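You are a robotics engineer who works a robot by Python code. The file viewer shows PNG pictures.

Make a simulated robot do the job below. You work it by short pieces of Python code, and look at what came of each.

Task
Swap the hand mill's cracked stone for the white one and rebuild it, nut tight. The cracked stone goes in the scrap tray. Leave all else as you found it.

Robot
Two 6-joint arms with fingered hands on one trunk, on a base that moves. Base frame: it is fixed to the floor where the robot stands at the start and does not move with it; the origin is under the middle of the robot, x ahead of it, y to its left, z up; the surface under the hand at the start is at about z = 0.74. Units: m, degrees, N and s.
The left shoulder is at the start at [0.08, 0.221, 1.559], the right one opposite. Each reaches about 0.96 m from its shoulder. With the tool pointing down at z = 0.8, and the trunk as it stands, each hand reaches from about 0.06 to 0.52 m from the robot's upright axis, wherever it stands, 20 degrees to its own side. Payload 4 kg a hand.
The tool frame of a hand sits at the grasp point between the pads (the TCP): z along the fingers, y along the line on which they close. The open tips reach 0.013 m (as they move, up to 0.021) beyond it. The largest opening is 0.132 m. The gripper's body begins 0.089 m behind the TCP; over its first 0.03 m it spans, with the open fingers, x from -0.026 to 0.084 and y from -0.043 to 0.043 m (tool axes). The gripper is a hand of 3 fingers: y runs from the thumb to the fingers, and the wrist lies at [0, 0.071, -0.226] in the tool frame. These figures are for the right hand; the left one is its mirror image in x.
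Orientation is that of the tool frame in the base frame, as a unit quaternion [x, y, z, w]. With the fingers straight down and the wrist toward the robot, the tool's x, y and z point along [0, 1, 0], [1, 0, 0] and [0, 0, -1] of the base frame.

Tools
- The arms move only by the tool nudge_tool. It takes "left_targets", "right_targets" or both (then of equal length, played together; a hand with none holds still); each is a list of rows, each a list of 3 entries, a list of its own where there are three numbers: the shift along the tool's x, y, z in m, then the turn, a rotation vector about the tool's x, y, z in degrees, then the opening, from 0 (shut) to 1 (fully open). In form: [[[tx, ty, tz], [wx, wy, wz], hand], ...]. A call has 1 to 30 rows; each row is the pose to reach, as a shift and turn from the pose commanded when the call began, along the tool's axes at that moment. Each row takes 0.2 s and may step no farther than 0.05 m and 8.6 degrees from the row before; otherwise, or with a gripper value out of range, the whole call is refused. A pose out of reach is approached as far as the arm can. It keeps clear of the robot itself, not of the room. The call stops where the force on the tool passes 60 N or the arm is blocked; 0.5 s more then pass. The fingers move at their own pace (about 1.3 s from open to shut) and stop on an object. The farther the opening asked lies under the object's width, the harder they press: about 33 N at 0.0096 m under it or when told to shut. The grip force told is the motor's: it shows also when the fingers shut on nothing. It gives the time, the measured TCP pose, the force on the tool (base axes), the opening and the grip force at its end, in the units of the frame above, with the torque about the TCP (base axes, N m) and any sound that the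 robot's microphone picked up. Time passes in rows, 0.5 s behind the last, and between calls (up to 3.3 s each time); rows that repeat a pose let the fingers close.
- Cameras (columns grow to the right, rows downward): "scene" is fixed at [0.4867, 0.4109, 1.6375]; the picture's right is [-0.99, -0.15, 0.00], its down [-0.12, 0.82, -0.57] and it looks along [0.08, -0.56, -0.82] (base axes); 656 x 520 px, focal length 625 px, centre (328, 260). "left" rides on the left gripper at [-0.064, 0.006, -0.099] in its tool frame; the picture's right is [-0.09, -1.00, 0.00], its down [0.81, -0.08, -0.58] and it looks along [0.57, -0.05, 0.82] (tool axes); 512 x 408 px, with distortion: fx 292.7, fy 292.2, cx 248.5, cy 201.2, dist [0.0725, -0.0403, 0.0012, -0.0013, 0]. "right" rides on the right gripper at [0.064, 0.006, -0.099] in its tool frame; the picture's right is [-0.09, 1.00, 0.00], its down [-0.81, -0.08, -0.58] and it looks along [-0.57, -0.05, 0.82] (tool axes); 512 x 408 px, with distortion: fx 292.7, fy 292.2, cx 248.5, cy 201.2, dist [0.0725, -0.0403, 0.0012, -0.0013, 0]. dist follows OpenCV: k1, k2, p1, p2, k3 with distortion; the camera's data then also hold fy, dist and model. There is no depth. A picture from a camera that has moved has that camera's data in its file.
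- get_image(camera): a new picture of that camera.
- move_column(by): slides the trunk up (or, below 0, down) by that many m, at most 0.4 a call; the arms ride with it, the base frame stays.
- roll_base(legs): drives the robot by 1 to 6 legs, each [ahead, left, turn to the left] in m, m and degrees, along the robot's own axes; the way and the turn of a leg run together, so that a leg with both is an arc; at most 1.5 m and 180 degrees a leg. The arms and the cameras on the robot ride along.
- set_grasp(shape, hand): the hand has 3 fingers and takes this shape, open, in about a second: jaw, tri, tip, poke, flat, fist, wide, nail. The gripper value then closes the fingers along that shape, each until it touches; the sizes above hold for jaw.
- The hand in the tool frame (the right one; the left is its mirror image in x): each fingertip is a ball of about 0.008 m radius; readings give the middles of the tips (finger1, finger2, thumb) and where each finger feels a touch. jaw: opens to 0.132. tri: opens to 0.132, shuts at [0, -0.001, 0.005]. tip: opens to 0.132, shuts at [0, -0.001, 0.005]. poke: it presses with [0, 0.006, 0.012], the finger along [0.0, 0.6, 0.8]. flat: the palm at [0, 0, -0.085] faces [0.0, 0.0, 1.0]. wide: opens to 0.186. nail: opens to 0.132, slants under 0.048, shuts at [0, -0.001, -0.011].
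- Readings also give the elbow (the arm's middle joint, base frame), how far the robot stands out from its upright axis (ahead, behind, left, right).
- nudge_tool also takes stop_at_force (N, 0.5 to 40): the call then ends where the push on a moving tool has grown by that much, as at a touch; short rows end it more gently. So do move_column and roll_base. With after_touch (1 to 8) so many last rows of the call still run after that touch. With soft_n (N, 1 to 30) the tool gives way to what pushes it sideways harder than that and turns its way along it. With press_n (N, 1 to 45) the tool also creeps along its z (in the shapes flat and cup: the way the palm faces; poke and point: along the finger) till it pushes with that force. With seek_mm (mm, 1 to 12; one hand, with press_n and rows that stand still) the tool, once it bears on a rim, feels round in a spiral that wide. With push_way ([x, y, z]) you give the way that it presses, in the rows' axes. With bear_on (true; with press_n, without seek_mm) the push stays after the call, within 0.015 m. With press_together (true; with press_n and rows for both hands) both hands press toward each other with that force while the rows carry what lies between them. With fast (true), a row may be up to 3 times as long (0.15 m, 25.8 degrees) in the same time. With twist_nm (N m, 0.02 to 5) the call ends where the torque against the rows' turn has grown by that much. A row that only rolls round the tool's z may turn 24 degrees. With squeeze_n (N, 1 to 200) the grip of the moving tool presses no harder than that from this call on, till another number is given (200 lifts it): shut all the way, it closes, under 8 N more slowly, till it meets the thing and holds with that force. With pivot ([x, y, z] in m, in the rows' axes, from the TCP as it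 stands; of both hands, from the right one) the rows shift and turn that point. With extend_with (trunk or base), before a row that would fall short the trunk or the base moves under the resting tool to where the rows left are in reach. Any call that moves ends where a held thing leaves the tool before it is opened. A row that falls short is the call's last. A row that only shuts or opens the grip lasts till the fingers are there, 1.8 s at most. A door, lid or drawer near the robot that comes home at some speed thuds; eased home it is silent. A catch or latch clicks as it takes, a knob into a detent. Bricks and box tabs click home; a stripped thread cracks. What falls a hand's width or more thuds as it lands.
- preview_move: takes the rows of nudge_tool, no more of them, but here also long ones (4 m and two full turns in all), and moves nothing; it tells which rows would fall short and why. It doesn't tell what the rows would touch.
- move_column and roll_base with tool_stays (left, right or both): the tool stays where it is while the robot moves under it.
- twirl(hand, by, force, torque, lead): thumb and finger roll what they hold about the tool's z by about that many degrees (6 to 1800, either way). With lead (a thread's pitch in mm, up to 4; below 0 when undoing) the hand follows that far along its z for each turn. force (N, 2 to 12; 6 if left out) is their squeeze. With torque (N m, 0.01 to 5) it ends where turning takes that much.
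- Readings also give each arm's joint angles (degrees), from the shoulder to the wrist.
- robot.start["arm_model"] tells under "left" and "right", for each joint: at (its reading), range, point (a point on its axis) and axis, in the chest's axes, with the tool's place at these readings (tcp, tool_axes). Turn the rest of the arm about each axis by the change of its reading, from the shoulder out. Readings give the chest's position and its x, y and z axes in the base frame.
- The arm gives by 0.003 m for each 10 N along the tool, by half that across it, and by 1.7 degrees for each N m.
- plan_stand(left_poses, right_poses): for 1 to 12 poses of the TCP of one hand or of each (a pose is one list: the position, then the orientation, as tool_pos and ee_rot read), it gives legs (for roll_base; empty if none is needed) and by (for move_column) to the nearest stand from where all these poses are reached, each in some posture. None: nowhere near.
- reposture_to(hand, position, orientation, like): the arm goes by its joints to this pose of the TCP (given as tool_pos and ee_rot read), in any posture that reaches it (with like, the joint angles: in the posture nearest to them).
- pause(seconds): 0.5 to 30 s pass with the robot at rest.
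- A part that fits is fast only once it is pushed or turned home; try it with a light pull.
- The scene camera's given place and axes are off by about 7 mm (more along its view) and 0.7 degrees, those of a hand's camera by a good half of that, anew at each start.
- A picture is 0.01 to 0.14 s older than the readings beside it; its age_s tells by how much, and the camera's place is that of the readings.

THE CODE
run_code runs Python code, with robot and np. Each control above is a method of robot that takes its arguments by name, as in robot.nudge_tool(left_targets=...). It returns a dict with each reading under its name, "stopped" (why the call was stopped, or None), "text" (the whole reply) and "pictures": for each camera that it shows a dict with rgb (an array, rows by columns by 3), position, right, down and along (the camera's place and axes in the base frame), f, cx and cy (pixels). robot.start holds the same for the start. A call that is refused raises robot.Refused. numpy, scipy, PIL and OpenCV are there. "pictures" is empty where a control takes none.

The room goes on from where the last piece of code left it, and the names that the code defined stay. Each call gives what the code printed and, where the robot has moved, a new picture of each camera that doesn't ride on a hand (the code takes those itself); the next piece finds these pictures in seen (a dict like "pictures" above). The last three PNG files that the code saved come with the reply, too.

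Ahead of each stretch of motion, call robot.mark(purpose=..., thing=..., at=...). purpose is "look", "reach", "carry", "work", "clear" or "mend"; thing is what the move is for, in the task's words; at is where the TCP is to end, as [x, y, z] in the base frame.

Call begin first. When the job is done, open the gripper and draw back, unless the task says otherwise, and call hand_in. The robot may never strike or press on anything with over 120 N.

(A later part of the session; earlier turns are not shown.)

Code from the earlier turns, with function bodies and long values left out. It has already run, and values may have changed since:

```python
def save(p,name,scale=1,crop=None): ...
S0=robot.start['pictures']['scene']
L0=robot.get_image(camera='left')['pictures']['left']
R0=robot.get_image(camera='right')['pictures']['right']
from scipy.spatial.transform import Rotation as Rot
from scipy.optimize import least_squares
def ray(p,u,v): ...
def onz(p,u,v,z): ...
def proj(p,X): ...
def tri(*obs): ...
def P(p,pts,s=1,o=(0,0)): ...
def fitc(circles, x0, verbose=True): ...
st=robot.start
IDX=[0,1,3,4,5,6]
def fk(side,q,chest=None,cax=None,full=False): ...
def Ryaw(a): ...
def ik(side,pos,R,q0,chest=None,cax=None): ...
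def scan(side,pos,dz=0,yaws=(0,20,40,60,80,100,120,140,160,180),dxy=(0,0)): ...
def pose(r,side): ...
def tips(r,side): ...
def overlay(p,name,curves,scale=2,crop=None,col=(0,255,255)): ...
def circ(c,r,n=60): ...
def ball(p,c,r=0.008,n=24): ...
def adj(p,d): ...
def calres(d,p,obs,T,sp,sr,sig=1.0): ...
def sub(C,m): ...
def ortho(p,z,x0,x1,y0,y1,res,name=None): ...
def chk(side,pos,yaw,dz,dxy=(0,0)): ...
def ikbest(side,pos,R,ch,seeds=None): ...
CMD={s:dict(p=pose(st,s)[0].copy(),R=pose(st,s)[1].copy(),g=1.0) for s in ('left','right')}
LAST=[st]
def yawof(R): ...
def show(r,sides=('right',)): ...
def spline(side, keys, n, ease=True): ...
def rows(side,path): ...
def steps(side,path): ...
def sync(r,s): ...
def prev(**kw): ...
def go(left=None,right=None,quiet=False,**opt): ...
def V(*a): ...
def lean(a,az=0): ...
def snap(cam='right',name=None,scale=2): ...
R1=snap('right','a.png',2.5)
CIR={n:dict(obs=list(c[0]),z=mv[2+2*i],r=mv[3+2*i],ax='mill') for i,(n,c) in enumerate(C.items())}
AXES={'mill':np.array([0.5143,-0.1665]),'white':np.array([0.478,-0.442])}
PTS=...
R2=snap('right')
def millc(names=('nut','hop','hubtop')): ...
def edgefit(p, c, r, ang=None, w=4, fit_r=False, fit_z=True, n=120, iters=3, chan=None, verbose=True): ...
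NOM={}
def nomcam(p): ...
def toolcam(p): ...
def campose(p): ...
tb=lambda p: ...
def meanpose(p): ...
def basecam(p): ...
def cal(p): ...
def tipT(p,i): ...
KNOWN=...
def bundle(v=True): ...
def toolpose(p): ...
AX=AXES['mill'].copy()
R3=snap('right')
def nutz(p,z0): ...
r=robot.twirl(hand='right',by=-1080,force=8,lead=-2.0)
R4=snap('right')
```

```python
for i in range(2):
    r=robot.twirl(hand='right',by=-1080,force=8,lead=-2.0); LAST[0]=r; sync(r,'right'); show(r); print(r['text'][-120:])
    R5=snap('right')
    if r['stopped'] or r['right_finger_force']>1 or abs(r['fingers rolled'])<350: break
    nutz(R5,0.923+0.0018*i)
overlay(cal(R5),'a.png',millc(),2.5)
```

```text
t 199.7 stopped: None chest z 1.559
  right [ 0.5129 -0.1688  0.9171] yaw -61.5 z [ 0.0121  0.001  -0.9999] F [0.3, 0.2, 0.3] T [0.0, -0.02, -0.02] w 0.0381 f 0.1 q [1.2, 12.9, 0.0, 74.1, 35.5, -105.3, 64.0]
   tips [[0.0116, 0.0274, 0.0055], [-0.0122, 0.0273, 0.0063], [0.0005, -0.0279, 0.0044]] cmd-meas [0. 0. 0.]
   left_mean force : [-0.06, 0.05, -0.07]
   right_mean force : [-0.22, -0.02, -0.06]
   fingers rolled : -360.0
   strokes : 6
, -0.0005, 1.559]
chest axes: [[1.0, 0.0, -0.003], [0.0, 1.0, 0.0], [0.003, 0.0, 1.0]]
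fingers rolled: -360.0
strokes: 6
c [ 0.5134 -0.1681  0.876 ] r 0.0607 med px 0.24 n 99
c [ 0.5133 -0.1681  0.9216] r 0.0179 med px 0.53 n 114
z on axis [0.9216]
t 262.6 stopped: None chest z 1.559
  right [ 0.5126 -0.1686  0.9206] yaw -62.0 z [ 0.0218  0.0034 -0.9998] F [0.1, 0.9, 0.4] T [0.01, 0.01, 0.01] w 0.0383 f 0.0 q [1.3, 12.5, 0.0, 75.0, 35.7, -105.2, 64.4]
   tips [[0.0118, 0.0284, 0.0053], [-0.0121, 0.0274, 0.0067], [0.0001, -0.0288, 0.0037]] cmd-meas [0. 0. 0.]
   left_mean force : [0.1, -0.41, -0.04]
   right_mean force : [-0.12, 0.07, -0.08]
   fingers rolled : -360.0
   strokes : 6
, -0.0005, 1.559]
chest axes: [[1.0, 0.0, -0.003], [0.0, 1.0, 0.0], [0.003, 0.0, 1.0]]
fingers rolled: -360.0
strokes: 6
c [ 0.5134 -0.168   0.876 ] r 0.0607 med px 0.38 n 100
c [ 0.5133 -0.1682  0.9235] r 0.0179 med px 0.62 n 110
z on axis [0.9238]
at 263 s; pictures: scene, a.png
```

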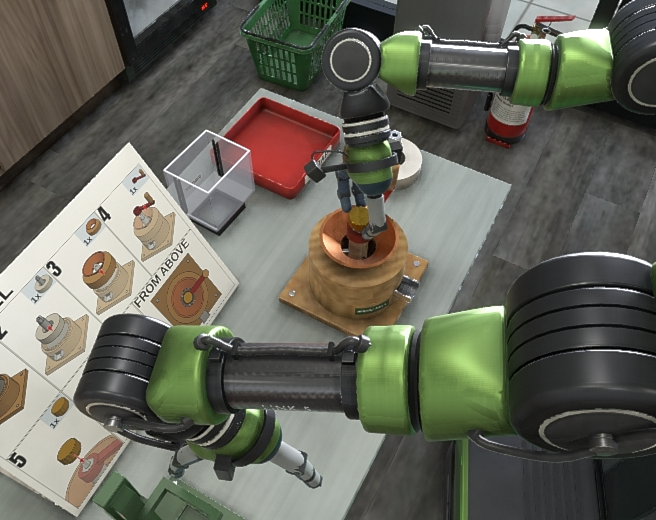

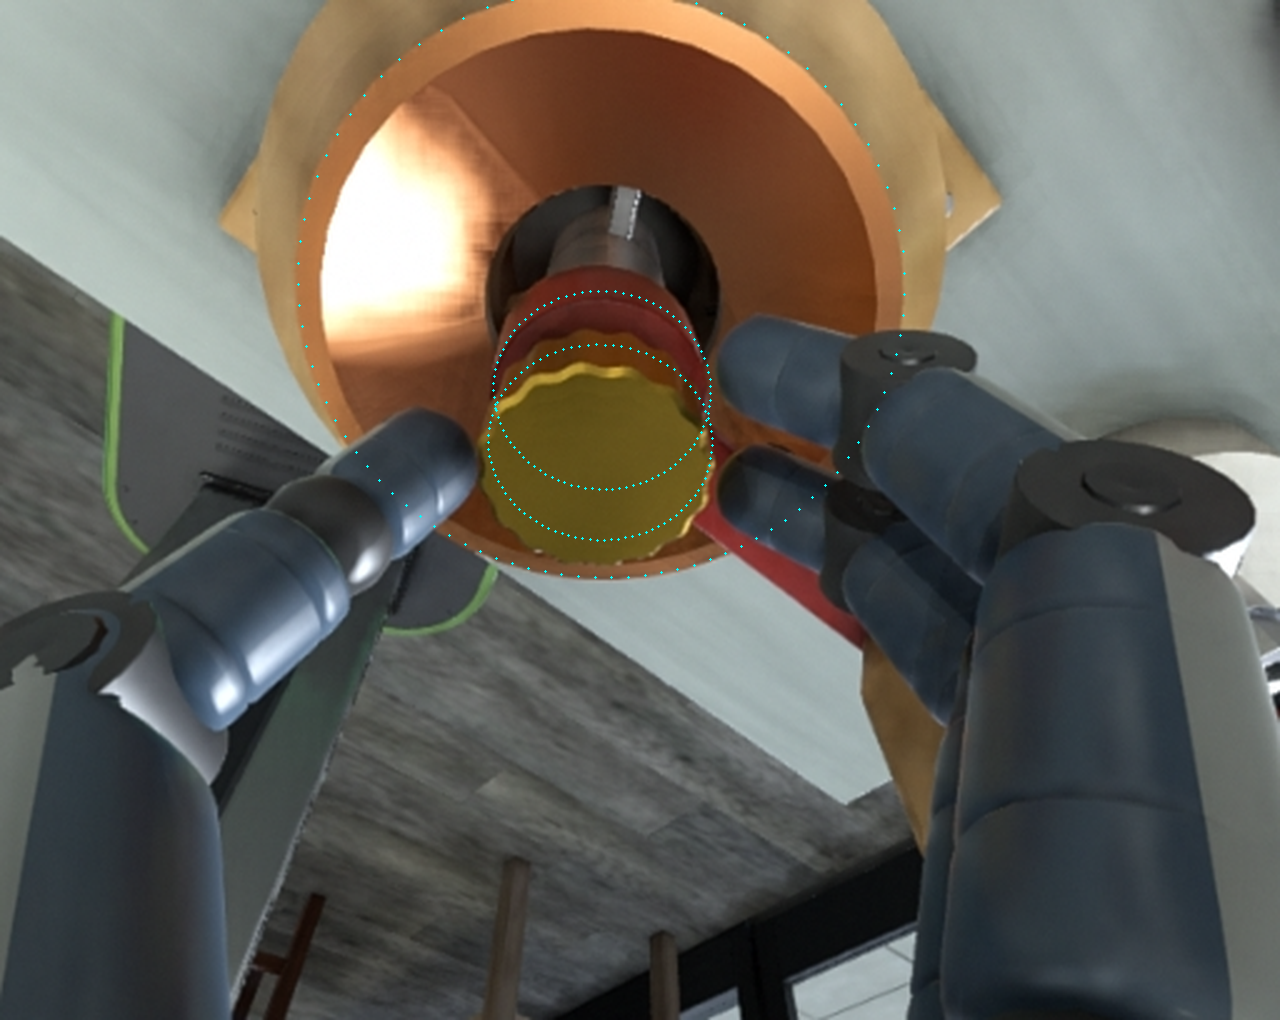

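```python
for i in range(2):
    r=robot.twirl(hand='right',by=-1080,force=8,lead=-1.5); LAST[0]=r; sync(r,'right'); show(r)
    R5=snap('right')
    if r['stopped'] or r['right_finger_force']>1 or abs(r['fingers rolled'])<350: break
    nutz(R5,0.925+0.0015*i)
overlay(cal(R5),'a.png',millc(),2.5)
```

```text
t 283.9 stopped: it has come off its thread and is still held chest z 1.559
  right [ 0.5115 -0.1684  0.9243] yaw -62.1 z [ 0.0204  0.0092 -0.9998] F [-0.2, 0.9, -1.7] T [-0.01, 0.03, 0.0] w 0.0284 f 7.8 q [1.5, 12.3, 0.0, 76.0, 36.1, -105.9, 64.7]
   tips [[0.0129, 0.0213, 0.005], [-0.0121, 0.0217, 0.0055], [0.0002, -0.0224, 0.0038]] cmd-meas [0. 0. 0.]
   right_touch : [[0.0091, 0.0165, 0.005], [-0.0076, 0.0153, 0.0044], [-0.0014, -0.0168, 0.0041]]
   fingers rolled : -120.0
   strokes : 2
at 284 s; pictures: scene, a.png
```

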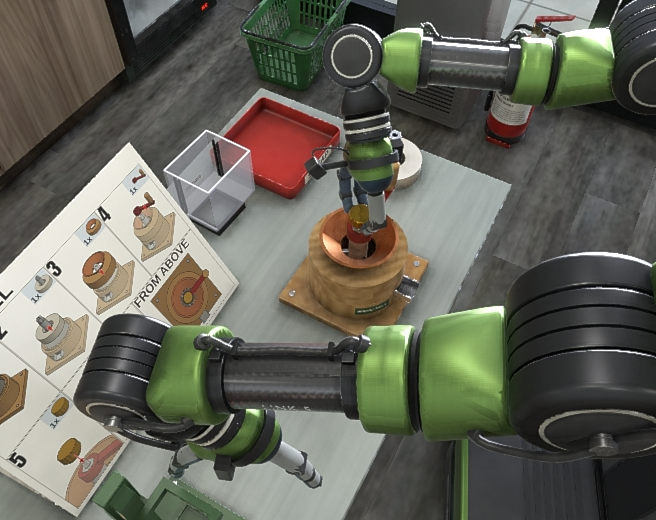

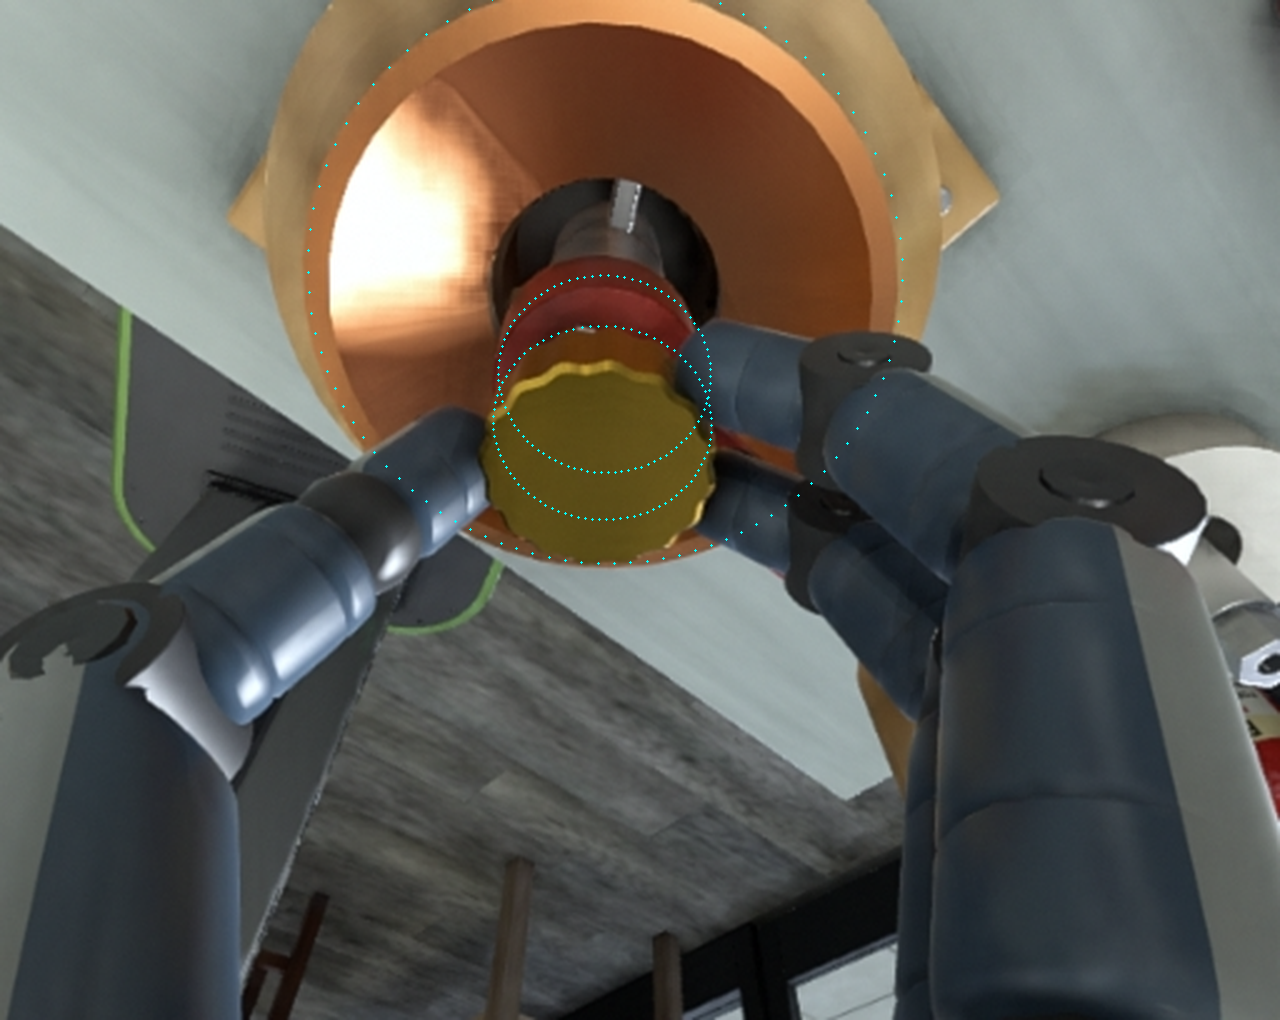

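```python
for z in (0.892,0.895,0.898):
    e=np.array([onz(cal(R1),90+x/4,y/4,z) for x,y in [(720,362),(1195,222),(735,473),(1195,347)]])
    d=e[1]-e[0]+e[3]-e[2]; d/=np.linalg.norm(d); n=V(-d[1],d[0],0)
    print(z,np.degrees(np.arctan2(d[1],d[0])),(e-V(*AX,0))@n)
print('hex in R4/R5', onz(cal(R5),1272/2.5,663/2.5,0.8277))
CMD['right']['g']=0.0
CMD['left']['p']=V(0.5998,0.2212,0.942); CMD['left']['R']=Ryaw(0)
RN=CMD['right']['R'].copy(); NUT=V(0.56,-0.35)
def Rz(a): return Rot.from_euler('z',a,degrees=True).as_matrix()
p0=CMD['right']['p']
YL=20
pr=spline('right',[(0.2,p0+[0,0,0.022],Rz(-4)@RN,0),(0.42,V(0.54,-0.205,0.962),Rz(-25)@RN,0),(0.7,V(0.565,-0.31,0.945),Rz(-50)@RN,0),(1,V(*NUT,0.885),Rz(-60)@RN,0)],20)
pl=spline('left',[(0.3,V(0.612,0.16,0.955),Ryaw(25),0.85),(0.65,V(0.58,-0.01,1.01),Ryaw(30),0.65),(1,V(*AX,1.04),Ryaw(YL),0.5)],20)
prev(right=pr,left=pl)
ch=np.array(st['chest position'])+[0.005,0,0]
q=st['left_joint angles']
for p,R,g in pl:
    q,e=ik('left',p,R,q,ch); print(p,round(yawof(R)),np.round(q[IDX]),round(e,2))
for dz in (-0.09,-0.11):
  print(chk('right',(0.56,-0.35,0.752),-120,dz,(0.005,0)),chk('right',(0.374,-0.327,0.80),-120,dz,(0.005,0)),chk('right',(0.477,-0.446,0.80),-120,dz,(0.005,0)),chk('right',(0.514,-0.168,1.02),-120,dz,(0.005,0)),sep='\n')
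```

```text
0.892 -109.64872557638611 [ 0.0073  0.0074 -0.0096 -0.0097]
0.895 -109.64872557638611 [ 0.0081  0.0082 -0.0085 -0.0086]
0.898 -109.64872557638607 [ 0.0089  0.009  -0.0074 -0.0075]
hex in R4/R5 [ 0.4743 -0.4466  0.8277]
right steps (np.float64(0.028887046060382667), np.float64(6.923514646550172))
left steps (np.float64(0.037081066100729), np.float64(4.4687698329979115))
every row is in reach
left fingertips at the last pose, as now bent (base frame): [[0.586, -0.155, 1.037], [0.578, -0.133, 1.037], [0.442, -0.195, 1.038]]
right fingertips at the last pose, as now bent (base frame): [[0.561, -0.374, 0.881], [0.541, -0.361, 0.881], [0.574, -0.33, 0.882]]
[0.6025 0.2186 0.9422] 3 [   0.   40.   34.    2. -114.    3.] 0.0
[0.6053 0.2142 0.9428] 7 [   0.   41.   33.    5. -114.    7.] 0.0
[0.6078 0.2074 0.9441] 12 [   0.   41.   33.    8. -113.   12.] 0.0
[0.6098 0.1981 0.9461] 16 [  -0.   41.   33.   11. -113.   17.] 0.0
[0.6112 0.1861 0.9488] 20 [  -1.   41.   34.   15. -112.   22.] 0.0
[0.6119 0.1717 0.9522] 23 [  -2.   40.   36.   17. -112.   27.] 0.0
[0.6119 0.1552 0.9562] 25 [  -3.   39.   38.   20. -112.   31.] 0.0
[0.6097 0.1322 0.9633] 27 [  -6.   38.   41.   22. -113.   35.] 0.0
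[0.6051 0.1028 0.9736] 28 [  -8.   37.   45.   25. -114.   40.] 0.0
[0.5986 0.0694 0.9854] 29 [ -12.   36.   49.   27. -115.   46.] 0.0
[0.5911 0.035  0.997 ] 30 [ -15.   35.   52.   30. -115.   51.] 0.02
[0.5832 0.0026 1.0068] 30 [ -18.   35.   54.   32. -115.   55.] 0.0
[ 0.5755 -0.0259  1.0137] 30 [ -21.   36.   54.   33. -114.   58.] 0.0
[ 0.5668 -0.0527  1.0198] 29 [ -24.   36.   54.   34. -113.   60.] 0.0
[ 0.5573 -0.0779  1.0251] 28 [ -26.   37.   54.   35. -113.   62.] 0.0
[ 0.5474 -0.101   1.0297] 26 [ -29.   38.   54.   35. -112.   63.] 0.0
[ 0.5378 -0.122   1.0334] 25 [ -31.   38.   53.   35. -112.   63.] 0.0
[ 0.5287 -0.1403  1.0363] 23 [ -33.   39.   52.   35. -112.   64.] 0.0
[ 0.5206 -0.1559  1.0385] 21 [ -35.   40.   51.   35. -112.   64.] 0.0
[ 0.5139 -0.1685  1.04  ] 20 [ -36.   41.   50.   35. -111.   63.] 0.0
right (0.56, -0.35, 0.752) yaw -120: [ 23.  22.  47.  43. -70.  81.] 
right (0.374, -0.327, 0.8) yaw -120: [ 33. -11.  96.  40. -88.  84.] 
right (0.477, -0.446, 0.8) yaw -120: [ 39.  14.  68.  39. -89.  78.] 
right (0.514, -0.168, 1.02) yaw -120: [  1.   7. 114.  35. -98. 131.] 
right (0.56, -0.35, 0.752) yaw -120: [ 23.  20.  54.  42. -74.  84.] 
right (0.374, -0.327, 0.8) yaw -120: [ 33. -11.  99.  40. -91.  86.] 
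right (0.477, -0.446, 0.8) yaw -120: [ 39.  13.  72.  39. -92.  80.] 
right (0.514, -0.168, 1.02) yaw -120: [   1.    8.  116.   35. -100.  133.]
at 284 s; pictures: scene
```

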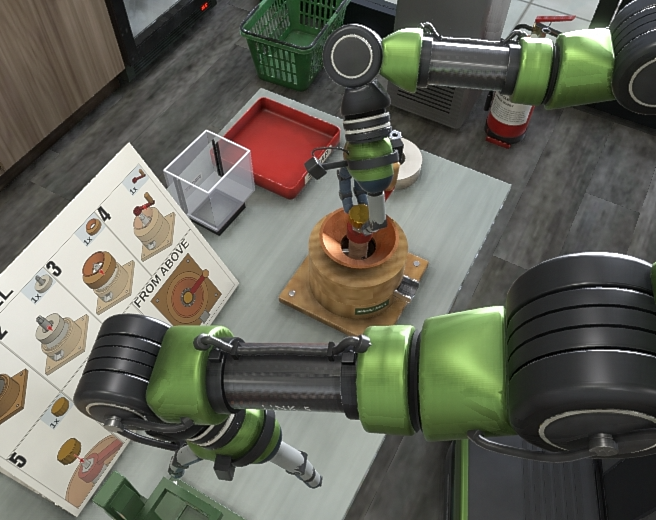

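```python
robot.mark(purpose='carry',thing='nut',at=[0.56,-0.35,0.755])
r=go(right=pr,left=pl,squeeze_n=10)
L1=snap('left','a.png',2.5); R6=snap('right','b.png',2)
```

```text
t 289.2 stopped: None chest z 1.5589
  left [ 0.5122 -0.1667  1.0393] yaw 20.0 z [ 0.  0. -1.] F [-0.3, 1.0, 0.5] T [-0.01, 0.02, -0.02] w 0.0661 f 0.0 q [-36.2, 40.0, 0.0, 51.7, 35.2, -112.1, 63.9]
   tips [[-0.0116, 0.0409, 0.0058], [0.0116, 0.0407, 0.0054], [0.0003, -0.0417, 0.0038]] cmd-meas [ 0.0017 -0.0018  0.0007]
  right [ 0.5621 -0.3508  0.8865] yaw -121.8 z [ 0.0203 -0.0162 -0.9997] F [-0.4, 0.0, -1.1] T [0.0, -0.01, 0.0] w 0.0282 f 9.8 q [22.8, 16.8, 0.0, 63.3, 40.5, -75.3, 89.5]
   tips [[0.0129, 0.0213, 0.005], [-0.0121, 0.0217, 0.0055], [0.0002, -0.0224, 0.0038]] cmd-meas [-0.0021  0.0008 -0.0015]
   right_touch : [[0.0083, 0.0169, 0.0045], [-0.0067, 0.0148, 0.0048], [-0.0017, -0.0169, 0.0037]]
   left joints allow a turn about the tool's z of : [10.0, -110.0]
   right joints allow a turn about the tool's z of : [60.0, -280.0]
at 289 s; pictures: scene, a.png, b.png
```

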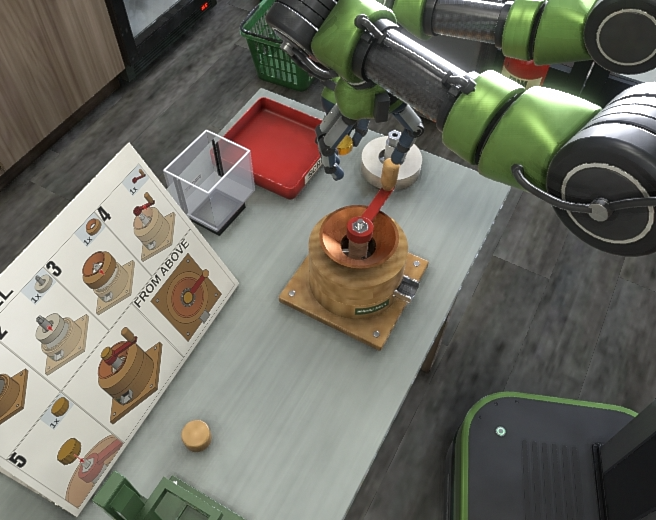

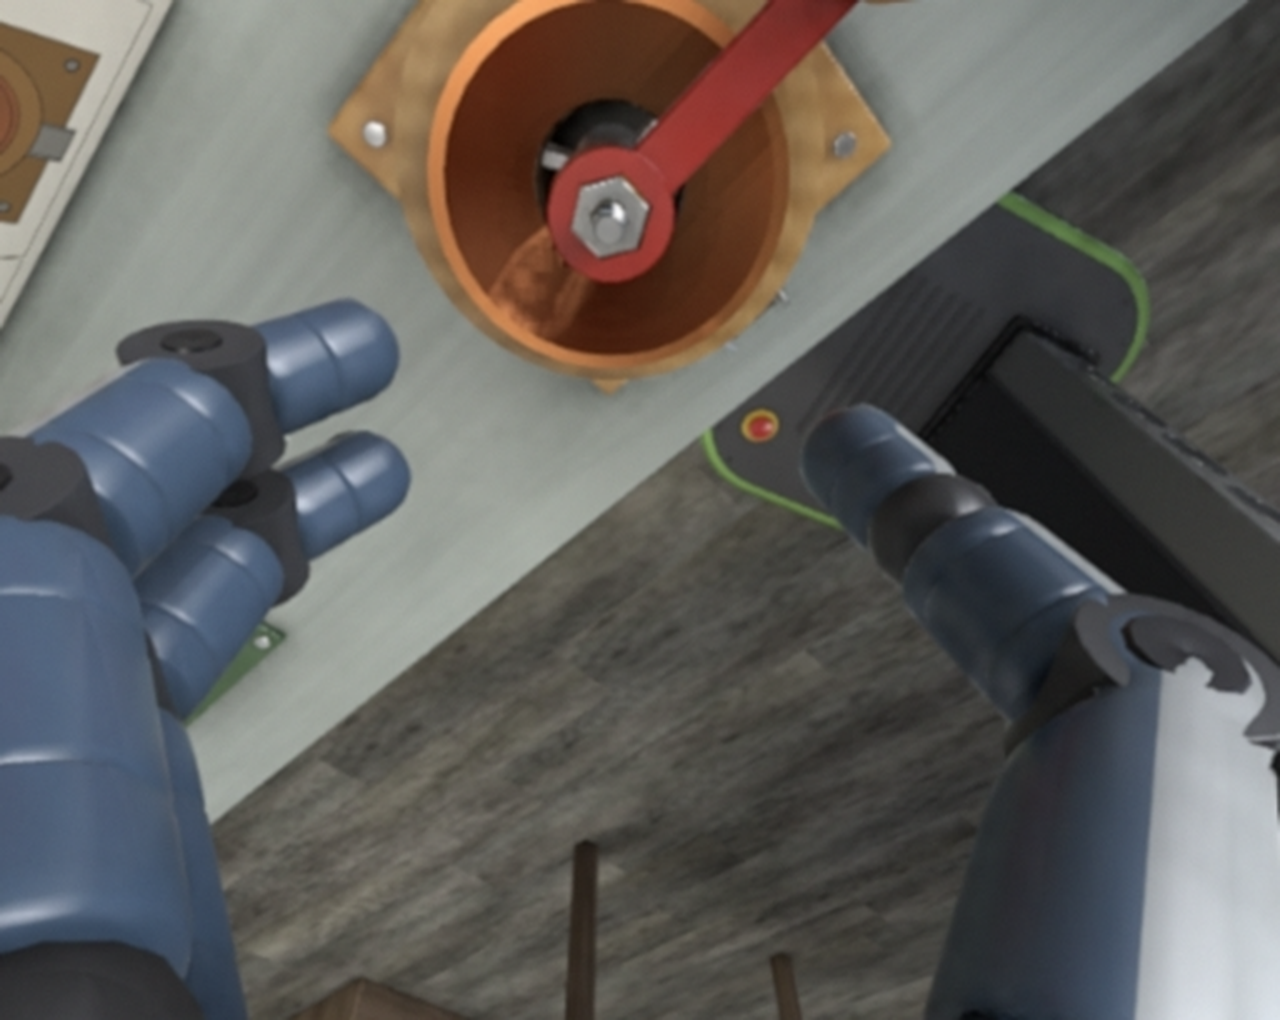

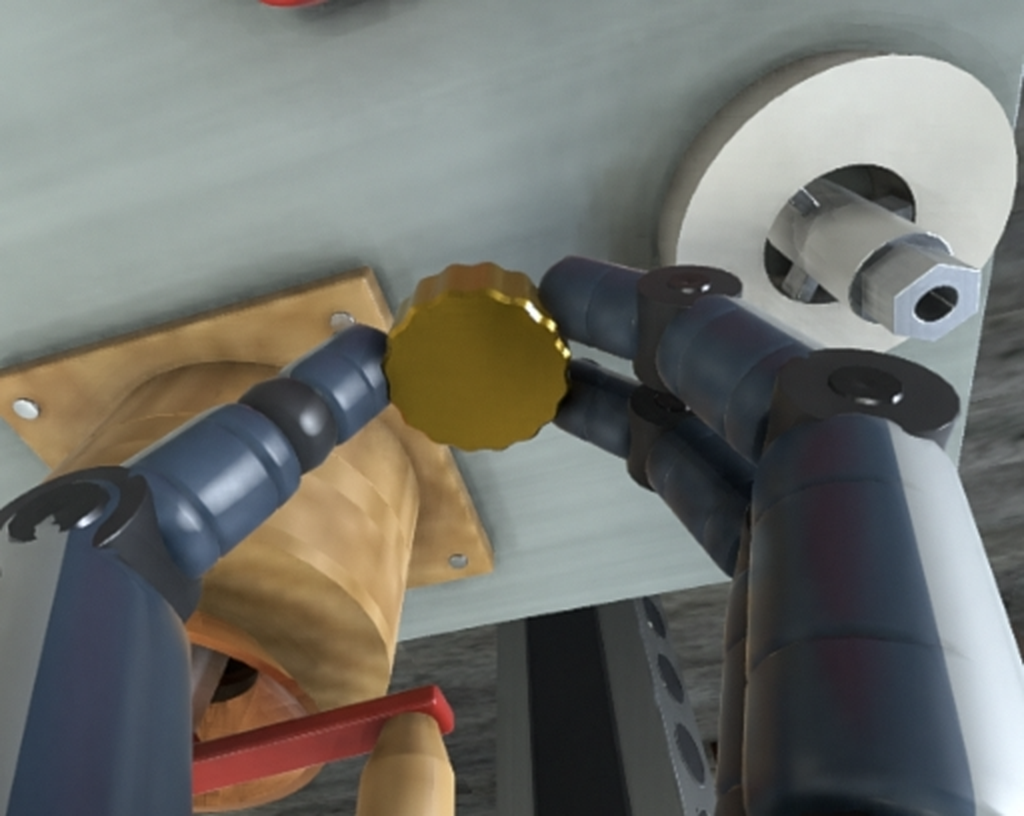

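```python
S1=seen['scene']; S1['cam']='scene'
save(S1,'a.png',5,(0,240,240,500)); save(L1,'b.png',12,(205,30,285,125)); save(R6,'c.png',6,(320,10,512,190))
```

```text
at 289 s; pictures: a.png, b.png, c.png
```

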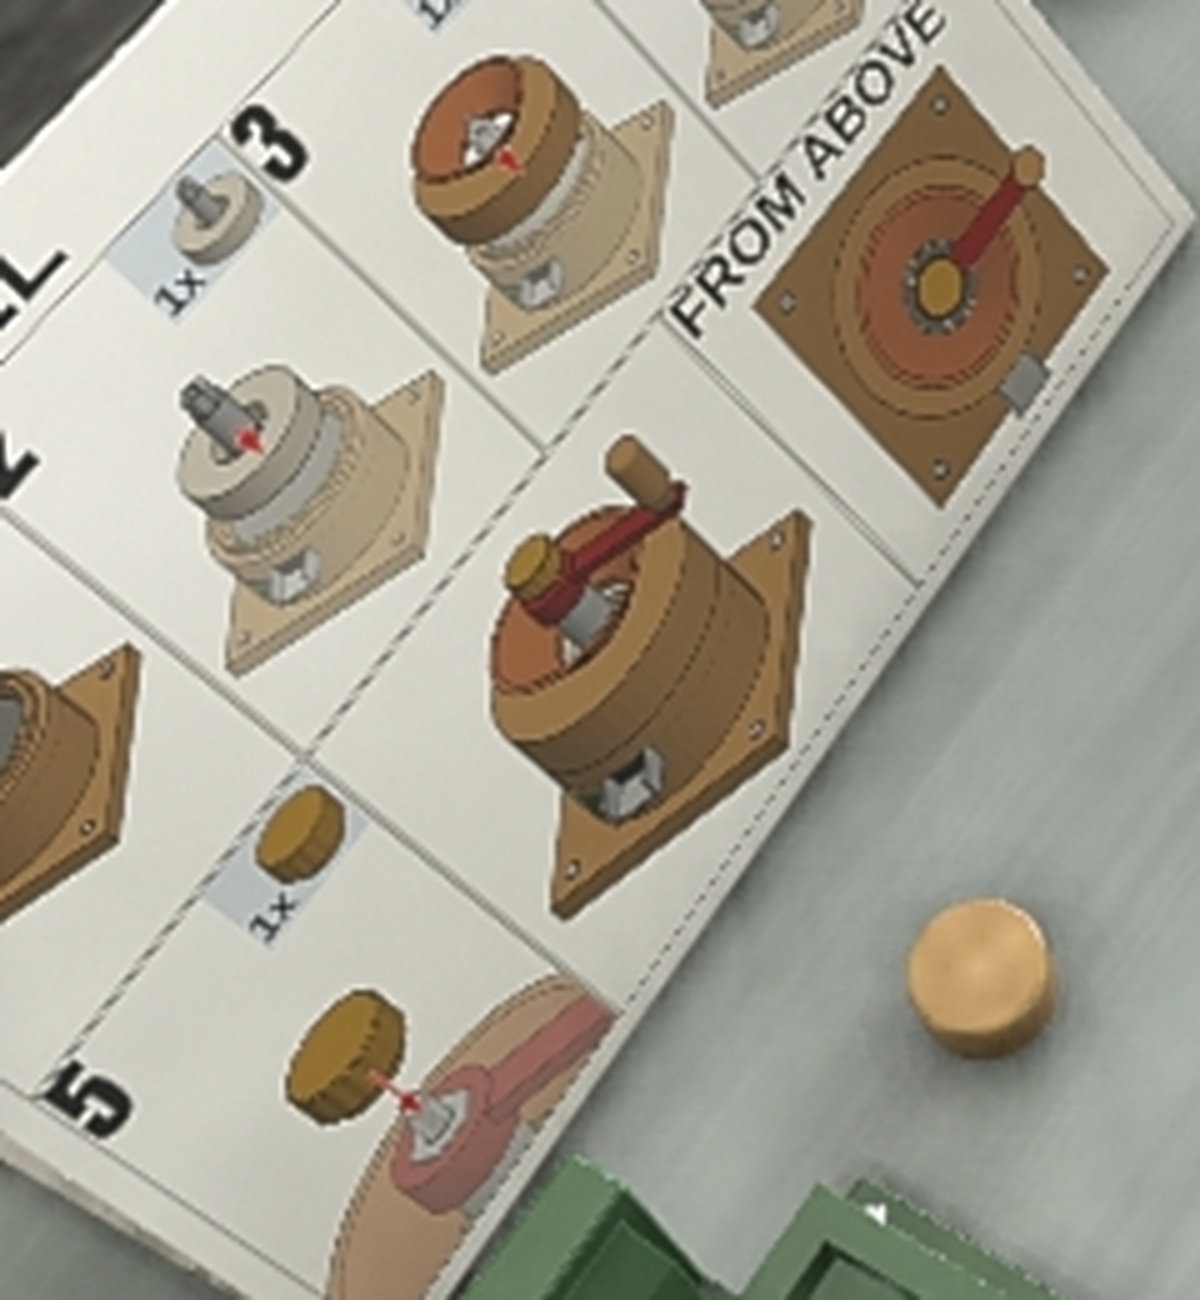

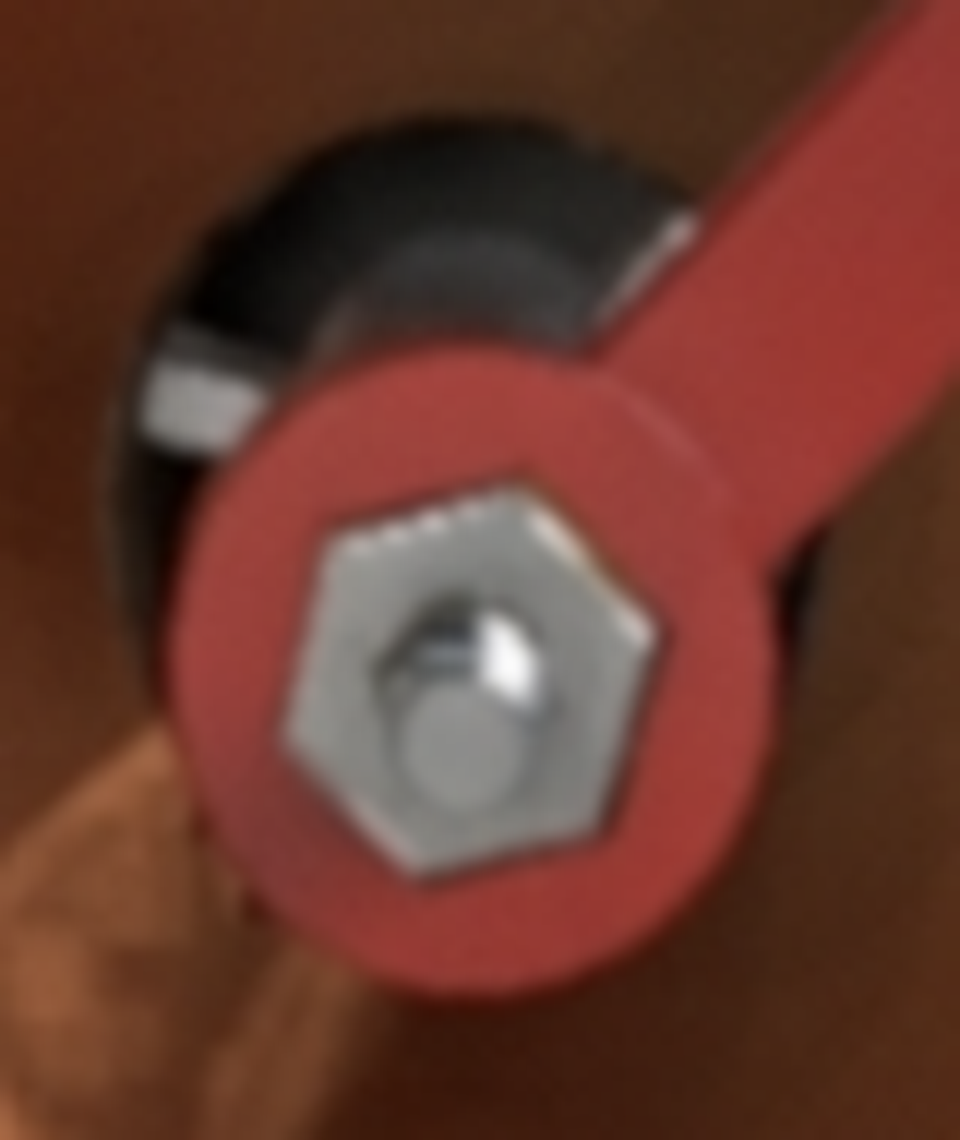

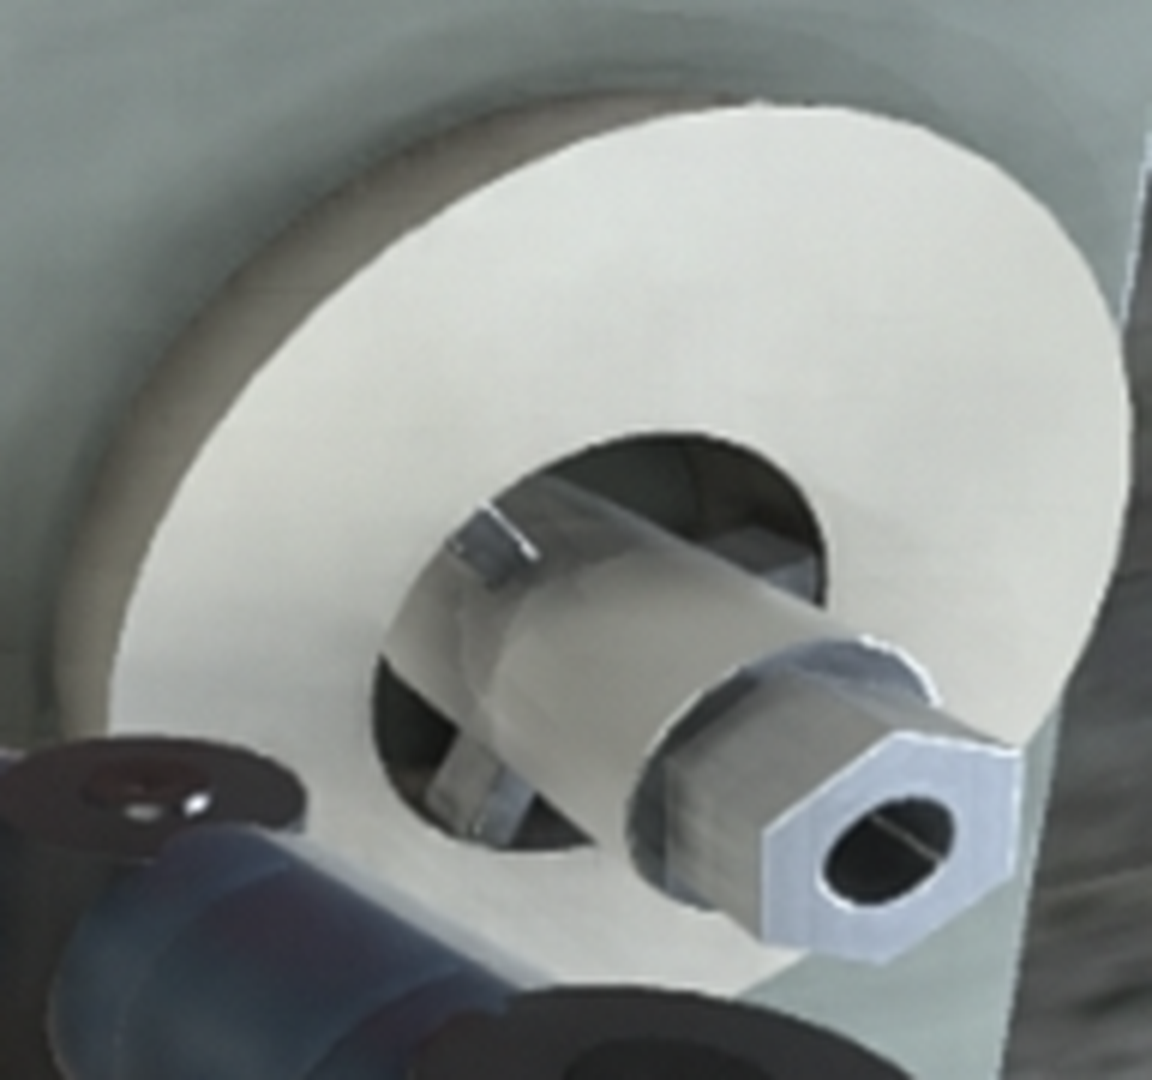

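```python
r=robot.move_column(by=-0.09); LAST[0]=r
for s in CMD: CMD[s]['p']=CMD[s]['p']+[0,0,-0.09]
show(r,('left','right'))
L2=snap('left','a.png',2.5); R7=snap('right','b.png',2.5)
overlay(toolcam(L2),'c.png',tb(L2),5,(100,100,370,230))
```

```text
t 291.0 stopped: None chest z 1.4691
  left [ 0.5109 -0.167   0.9509] yaw 20.0 z [ 0.  0. -1.] F [-0.3, 0.4, 0.1] T [-0.02, 0.0, -0.02] w 0.0661 f 0.1 q [-36.2, 39.9, 0.0, 51.7, 35.2, -112.1, 63.9]
   tips [[-0.0116, 0.0409, 0.0058], [0.0116, 0.0407, 0.0054], [0.0003, -0.0417, 0.0038]] cmd-meas [ 0.003  -0.0015 -0.0009]
  right [ 0.5632 -0.349   0.796 ] yaw -121.8 z [ 0.0203 -0.0162 -0.9997] F [0.2, -0.2, -0.1] T [0.0, -0.03, 0.0] w 0.0282 f 10.3 q [22.7, 16.8, 0.0, 63.3, 40.5, -75.3, 89.6]
   tips [[0.0129, 0.0213, 0.005], [-0.0121, 0.0217, 0.0055], [0.0002, -0.0224, 0.0038]] cmd-meas [-0.0032 -0.001  -0.001 ]
   right_touch : [[0.0088, 0.0156, 0.0041], [-0.0079, 0.0164, 0.0058], [-0.0016, -0.0164, 0.0047]]
at 291 s; pictures: scene, a.png, b.png, c.png
```

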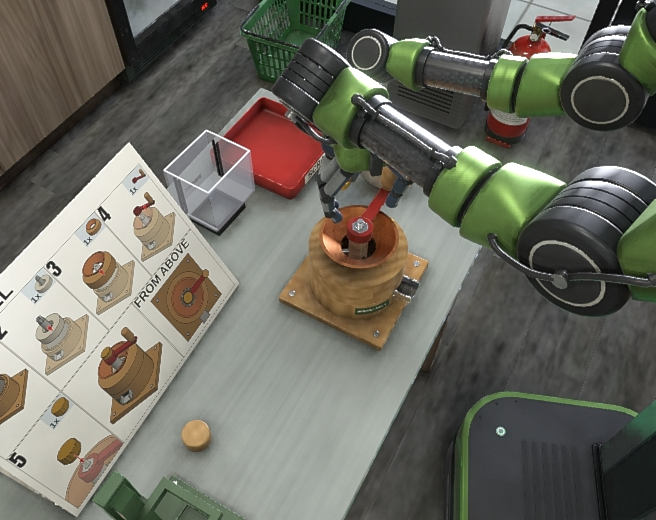

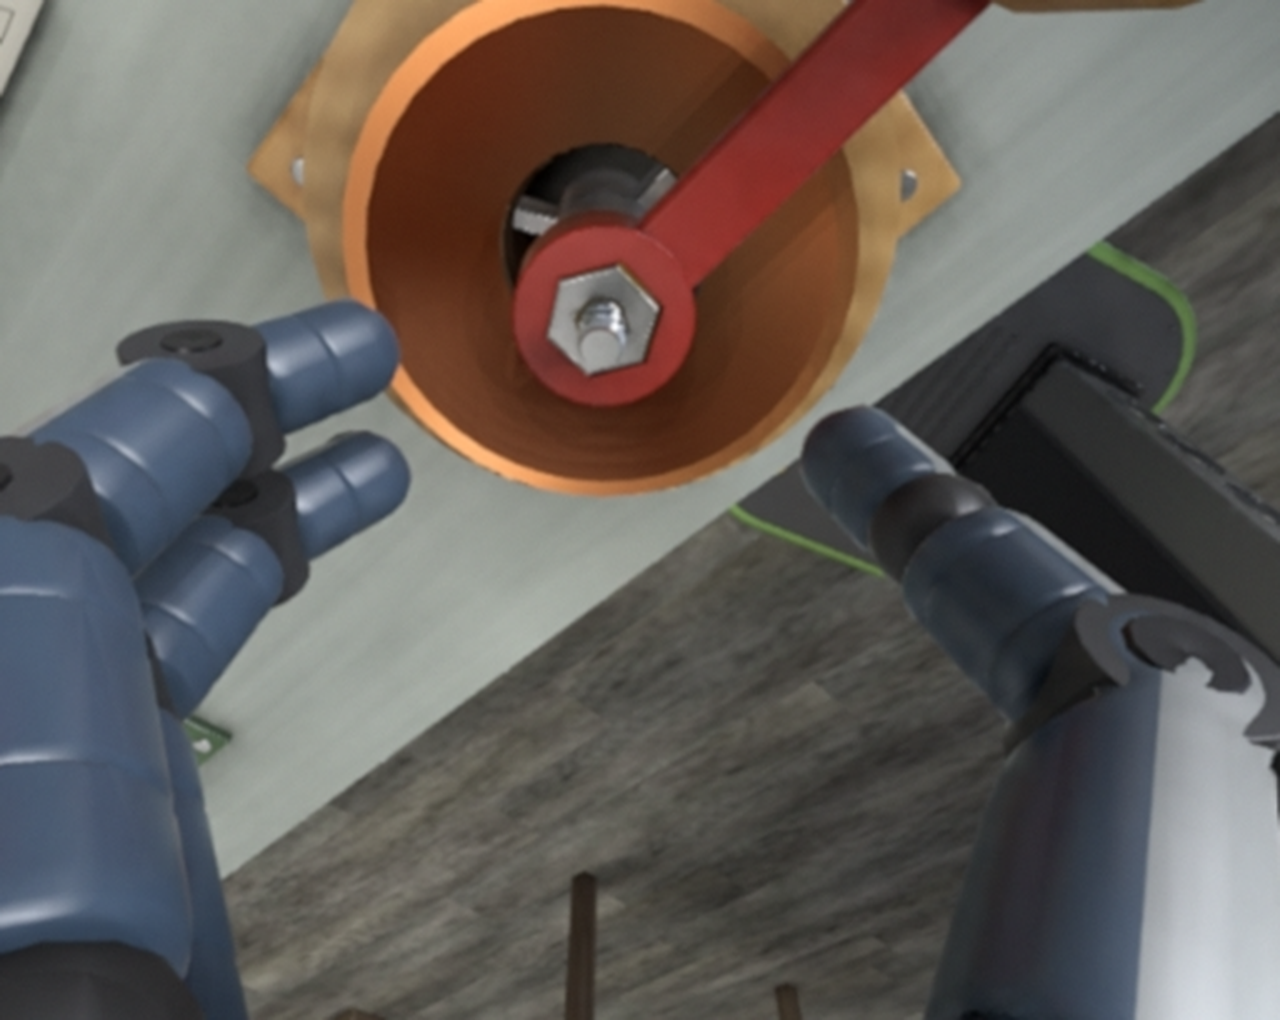

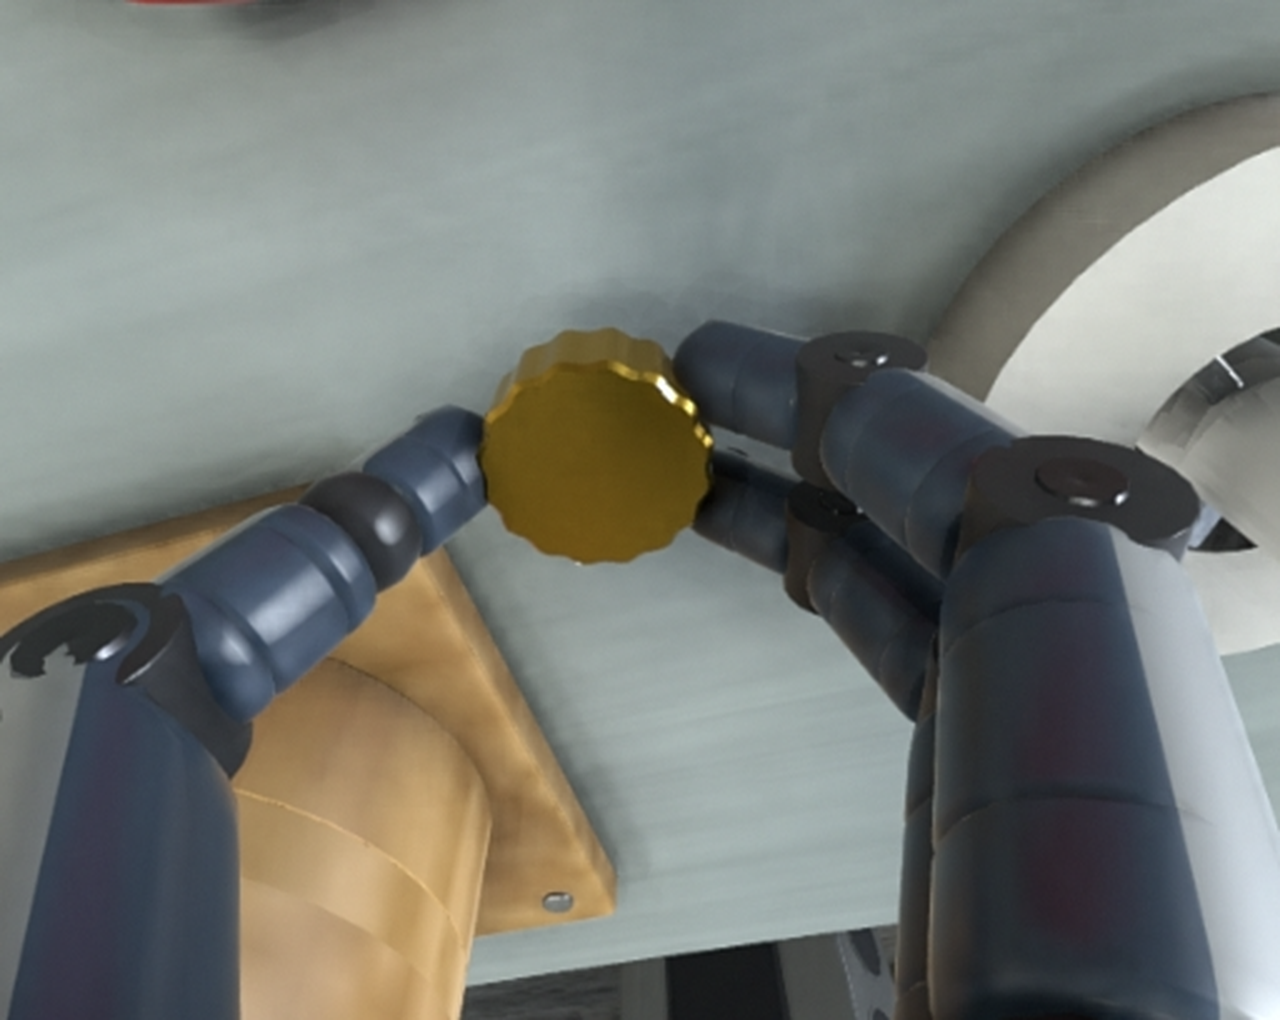

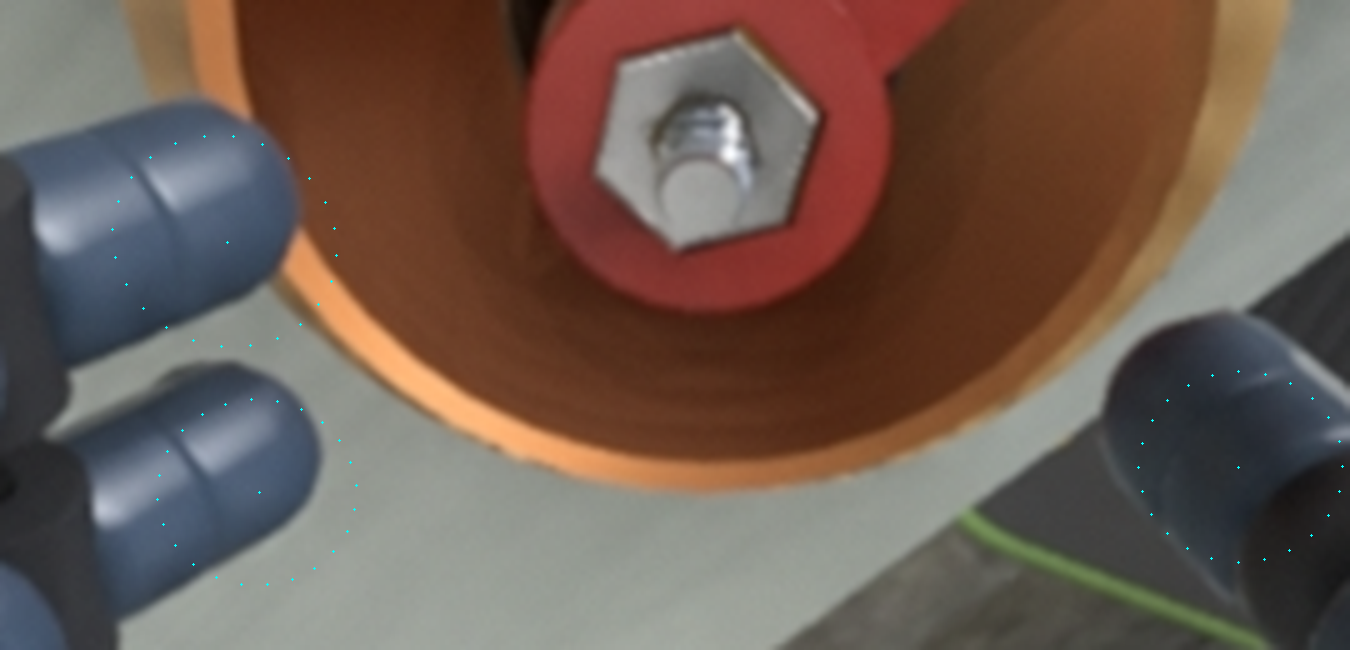

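```python
Ms=[pose(p['reading'],'left')[1].T@np.array([p['right'],p['down'],p['along']]).T for p in (L0,L1,L2)]
NOM['left']=(NOM['left'][0],Rot.from_matrix(Ms).mean().as_matrix())
for p in (L1,L2): p.pop('mp',None)
KNOWN+=[(L2,tipT(L2,i),100+x/5,100+y/5,1.5) for i,(x,y) in enumerate([(186,202),(222,452),(1203,418)])]
CIR['hubtop']['obs']+=P(L2,[(527,140),(590,268),(710,315),(830,265),(890,140)],5,(100,100))+P(L2,[(545,248),(605,226)],2.5)+P(L1,[(165,660),(260,420),(470,345),(780,670),(690,905),(480,1000),(260,915)],12,(205,30))
CIR['hop']['obs']+=P(L2,[(343,230),(380,95),(460,10),(735,10),(610,496),(480,465),(770,440),(872,280)],2.5)+P(L1,[(428,175),(460,65),(520,5),(610,368),(480,315),(790,190),(740,310)],2.5)
CIR['hole']['obs']+=P(L2,[(503,230),(540,168),(605,142)],2.5)+P(L1,[(105,500),(220,220),(470,112)],12,(205,30))
CIR['sptop']=dict(obs=P(L2,[(662,195),(740,195),(700,158),(700,234)],5,(100,100))+P(L1,[(398,748),(528,748),(463,682),(463,815)],12,(205,30)),z=0.91,r=0.004,ax='mill')
CIR['wtop']['obs']+=P(R6,[(108,720),(170,500),(330,295),(560,150),(780,103),(1000,170),(1130,430),(1085,640),(770,980)],6,(320,10))+P(R7,[(990,390),(1100,260),(1270,150)],2.5)
CIR['whole']['obs']+=P(R6,[(373,700),(440,545),(660,432),(790,485),(828,580),(520,852),(410,805)],6,(320,10))
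CIR['wbot']=dict(obs=P(R6,[(58,620),(130,410),(300,220),(500,115),(650,90)],6,(320,10))+P(R7,[(935,340),(1050,190),(1230,95)],2.5)+P(R0,[(230,170),(410,115),(590,170),(680,300)],6,(100,200)),z=0.742,r=0.058,ax='white')
CIR['wsh']=dict(obs=P(R6,[(627,810),(670,725),(750,663),(860,637),(925,670),(660,888)],6,(320,10)),z=0.812,r=0.014,ax='white')
CIR['wbore']=dict(obs=P(R6,[(822,870),(850,820),(915,797),(957,830),(925,885),(860,906)],6,(320,10))+P(R0,[(308,630),(360,630),(334,613),(334,648)],6,(100,200)),z=0.828,r=0.005,ax='white')
PTS['hex']['obs']+=P(R6,[(890,850)],6,(320,10))
PTS['scrA']=dict(obs=P(S0,[(131,1100)],6,(270,110))+P(L1,[(375,133)],2.5)+P(R6,[(26,409)],2),X=V(0.62,-0.12,0.755))
PTS['scrB']=dict(obs=P(S0,[(880,921)],6,(270,110))+P(L1,[(845,145)],2.5)+P(R6,[(458,561)],2)+P(R7,[(557,901)],2.5),X=V(0.41,-0.21,0.755))
PTS['scrC']=dict(obs=P(R0,[(1041,658)],5)+P(R6,[(342,320)],2),X=V(0.56,-0.27,0.755))
bundle()
```

```text
rms 0.8491471580674018 max 6.050443887591013
{'scene': array([-0.0017,  0.0006, -0.0028,  0.4021,  0.6815, -0.0818]), 'right': array([ 0.0036,  0.0017,  0.0018, -0.0007,  0.1073, -0.1907]), 'left': array([ 0.0025,  0.0037,  0.001 ,  0.2662,  0.0913, -0.0235])}
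{'mill': array([ 0.5135, -0.1684]), 'white': array([ 0.4759, -0.4464])}
   nut z 0.9175 r 0.0180
   hop z 0.8764 r 0.0608
   cov z 0.8517 r 0.0777
   hole z 0.8509 r 0.0277
   hubtop z 0.8984 r 0.0199
   hubbot z 0.8829 r 0.0201
   wtop z 0.7697 r 0.0581
   whole z 0.7697 r 0.0257
   sptop z 0.9119 r 0.0040
   wbot z 0.7401 r 0.0578
   wsh z 0.8102 r 0.0149
   wbore z 0.8279 r 0.0057
   hex [ 0.4755 -0.4467  0.8274]
   tray [ 0.6528 -0.3358  0.7717]
   scrA [ 0.6144 -0.1232  0.7571]
   scrB [ 0.4135 -0.2137  0.7563]
   scrC [ 0.5597 -0.2693  0.7557]
  dp [ 0.0002  0.0001  0.0005 -0.0415  0.0009 -0.0163]
  dp [ 0.      0.0009 -0.0002 -0.0043  0.0273  0.0152]
  dp [-0.0001  0.0003 -0.0001 -0.0325  0.018   0.015 ]
  dp [-0.0003 -0.0002  0.0004  0.022  -0.0529 -0.0209]
  dp [-0.0002 -0.0003 -0.0003  0.0734  0.0169  0.0011]
  dp [-0.0001 -0.      0.      0.0172 -0.0338 -0.0142]
  dp [-0.0001 -0.      0.0002 -0.0198 -0.0119 -0.0058]
at 291 s; pictures: none, as the robot has not moved
```

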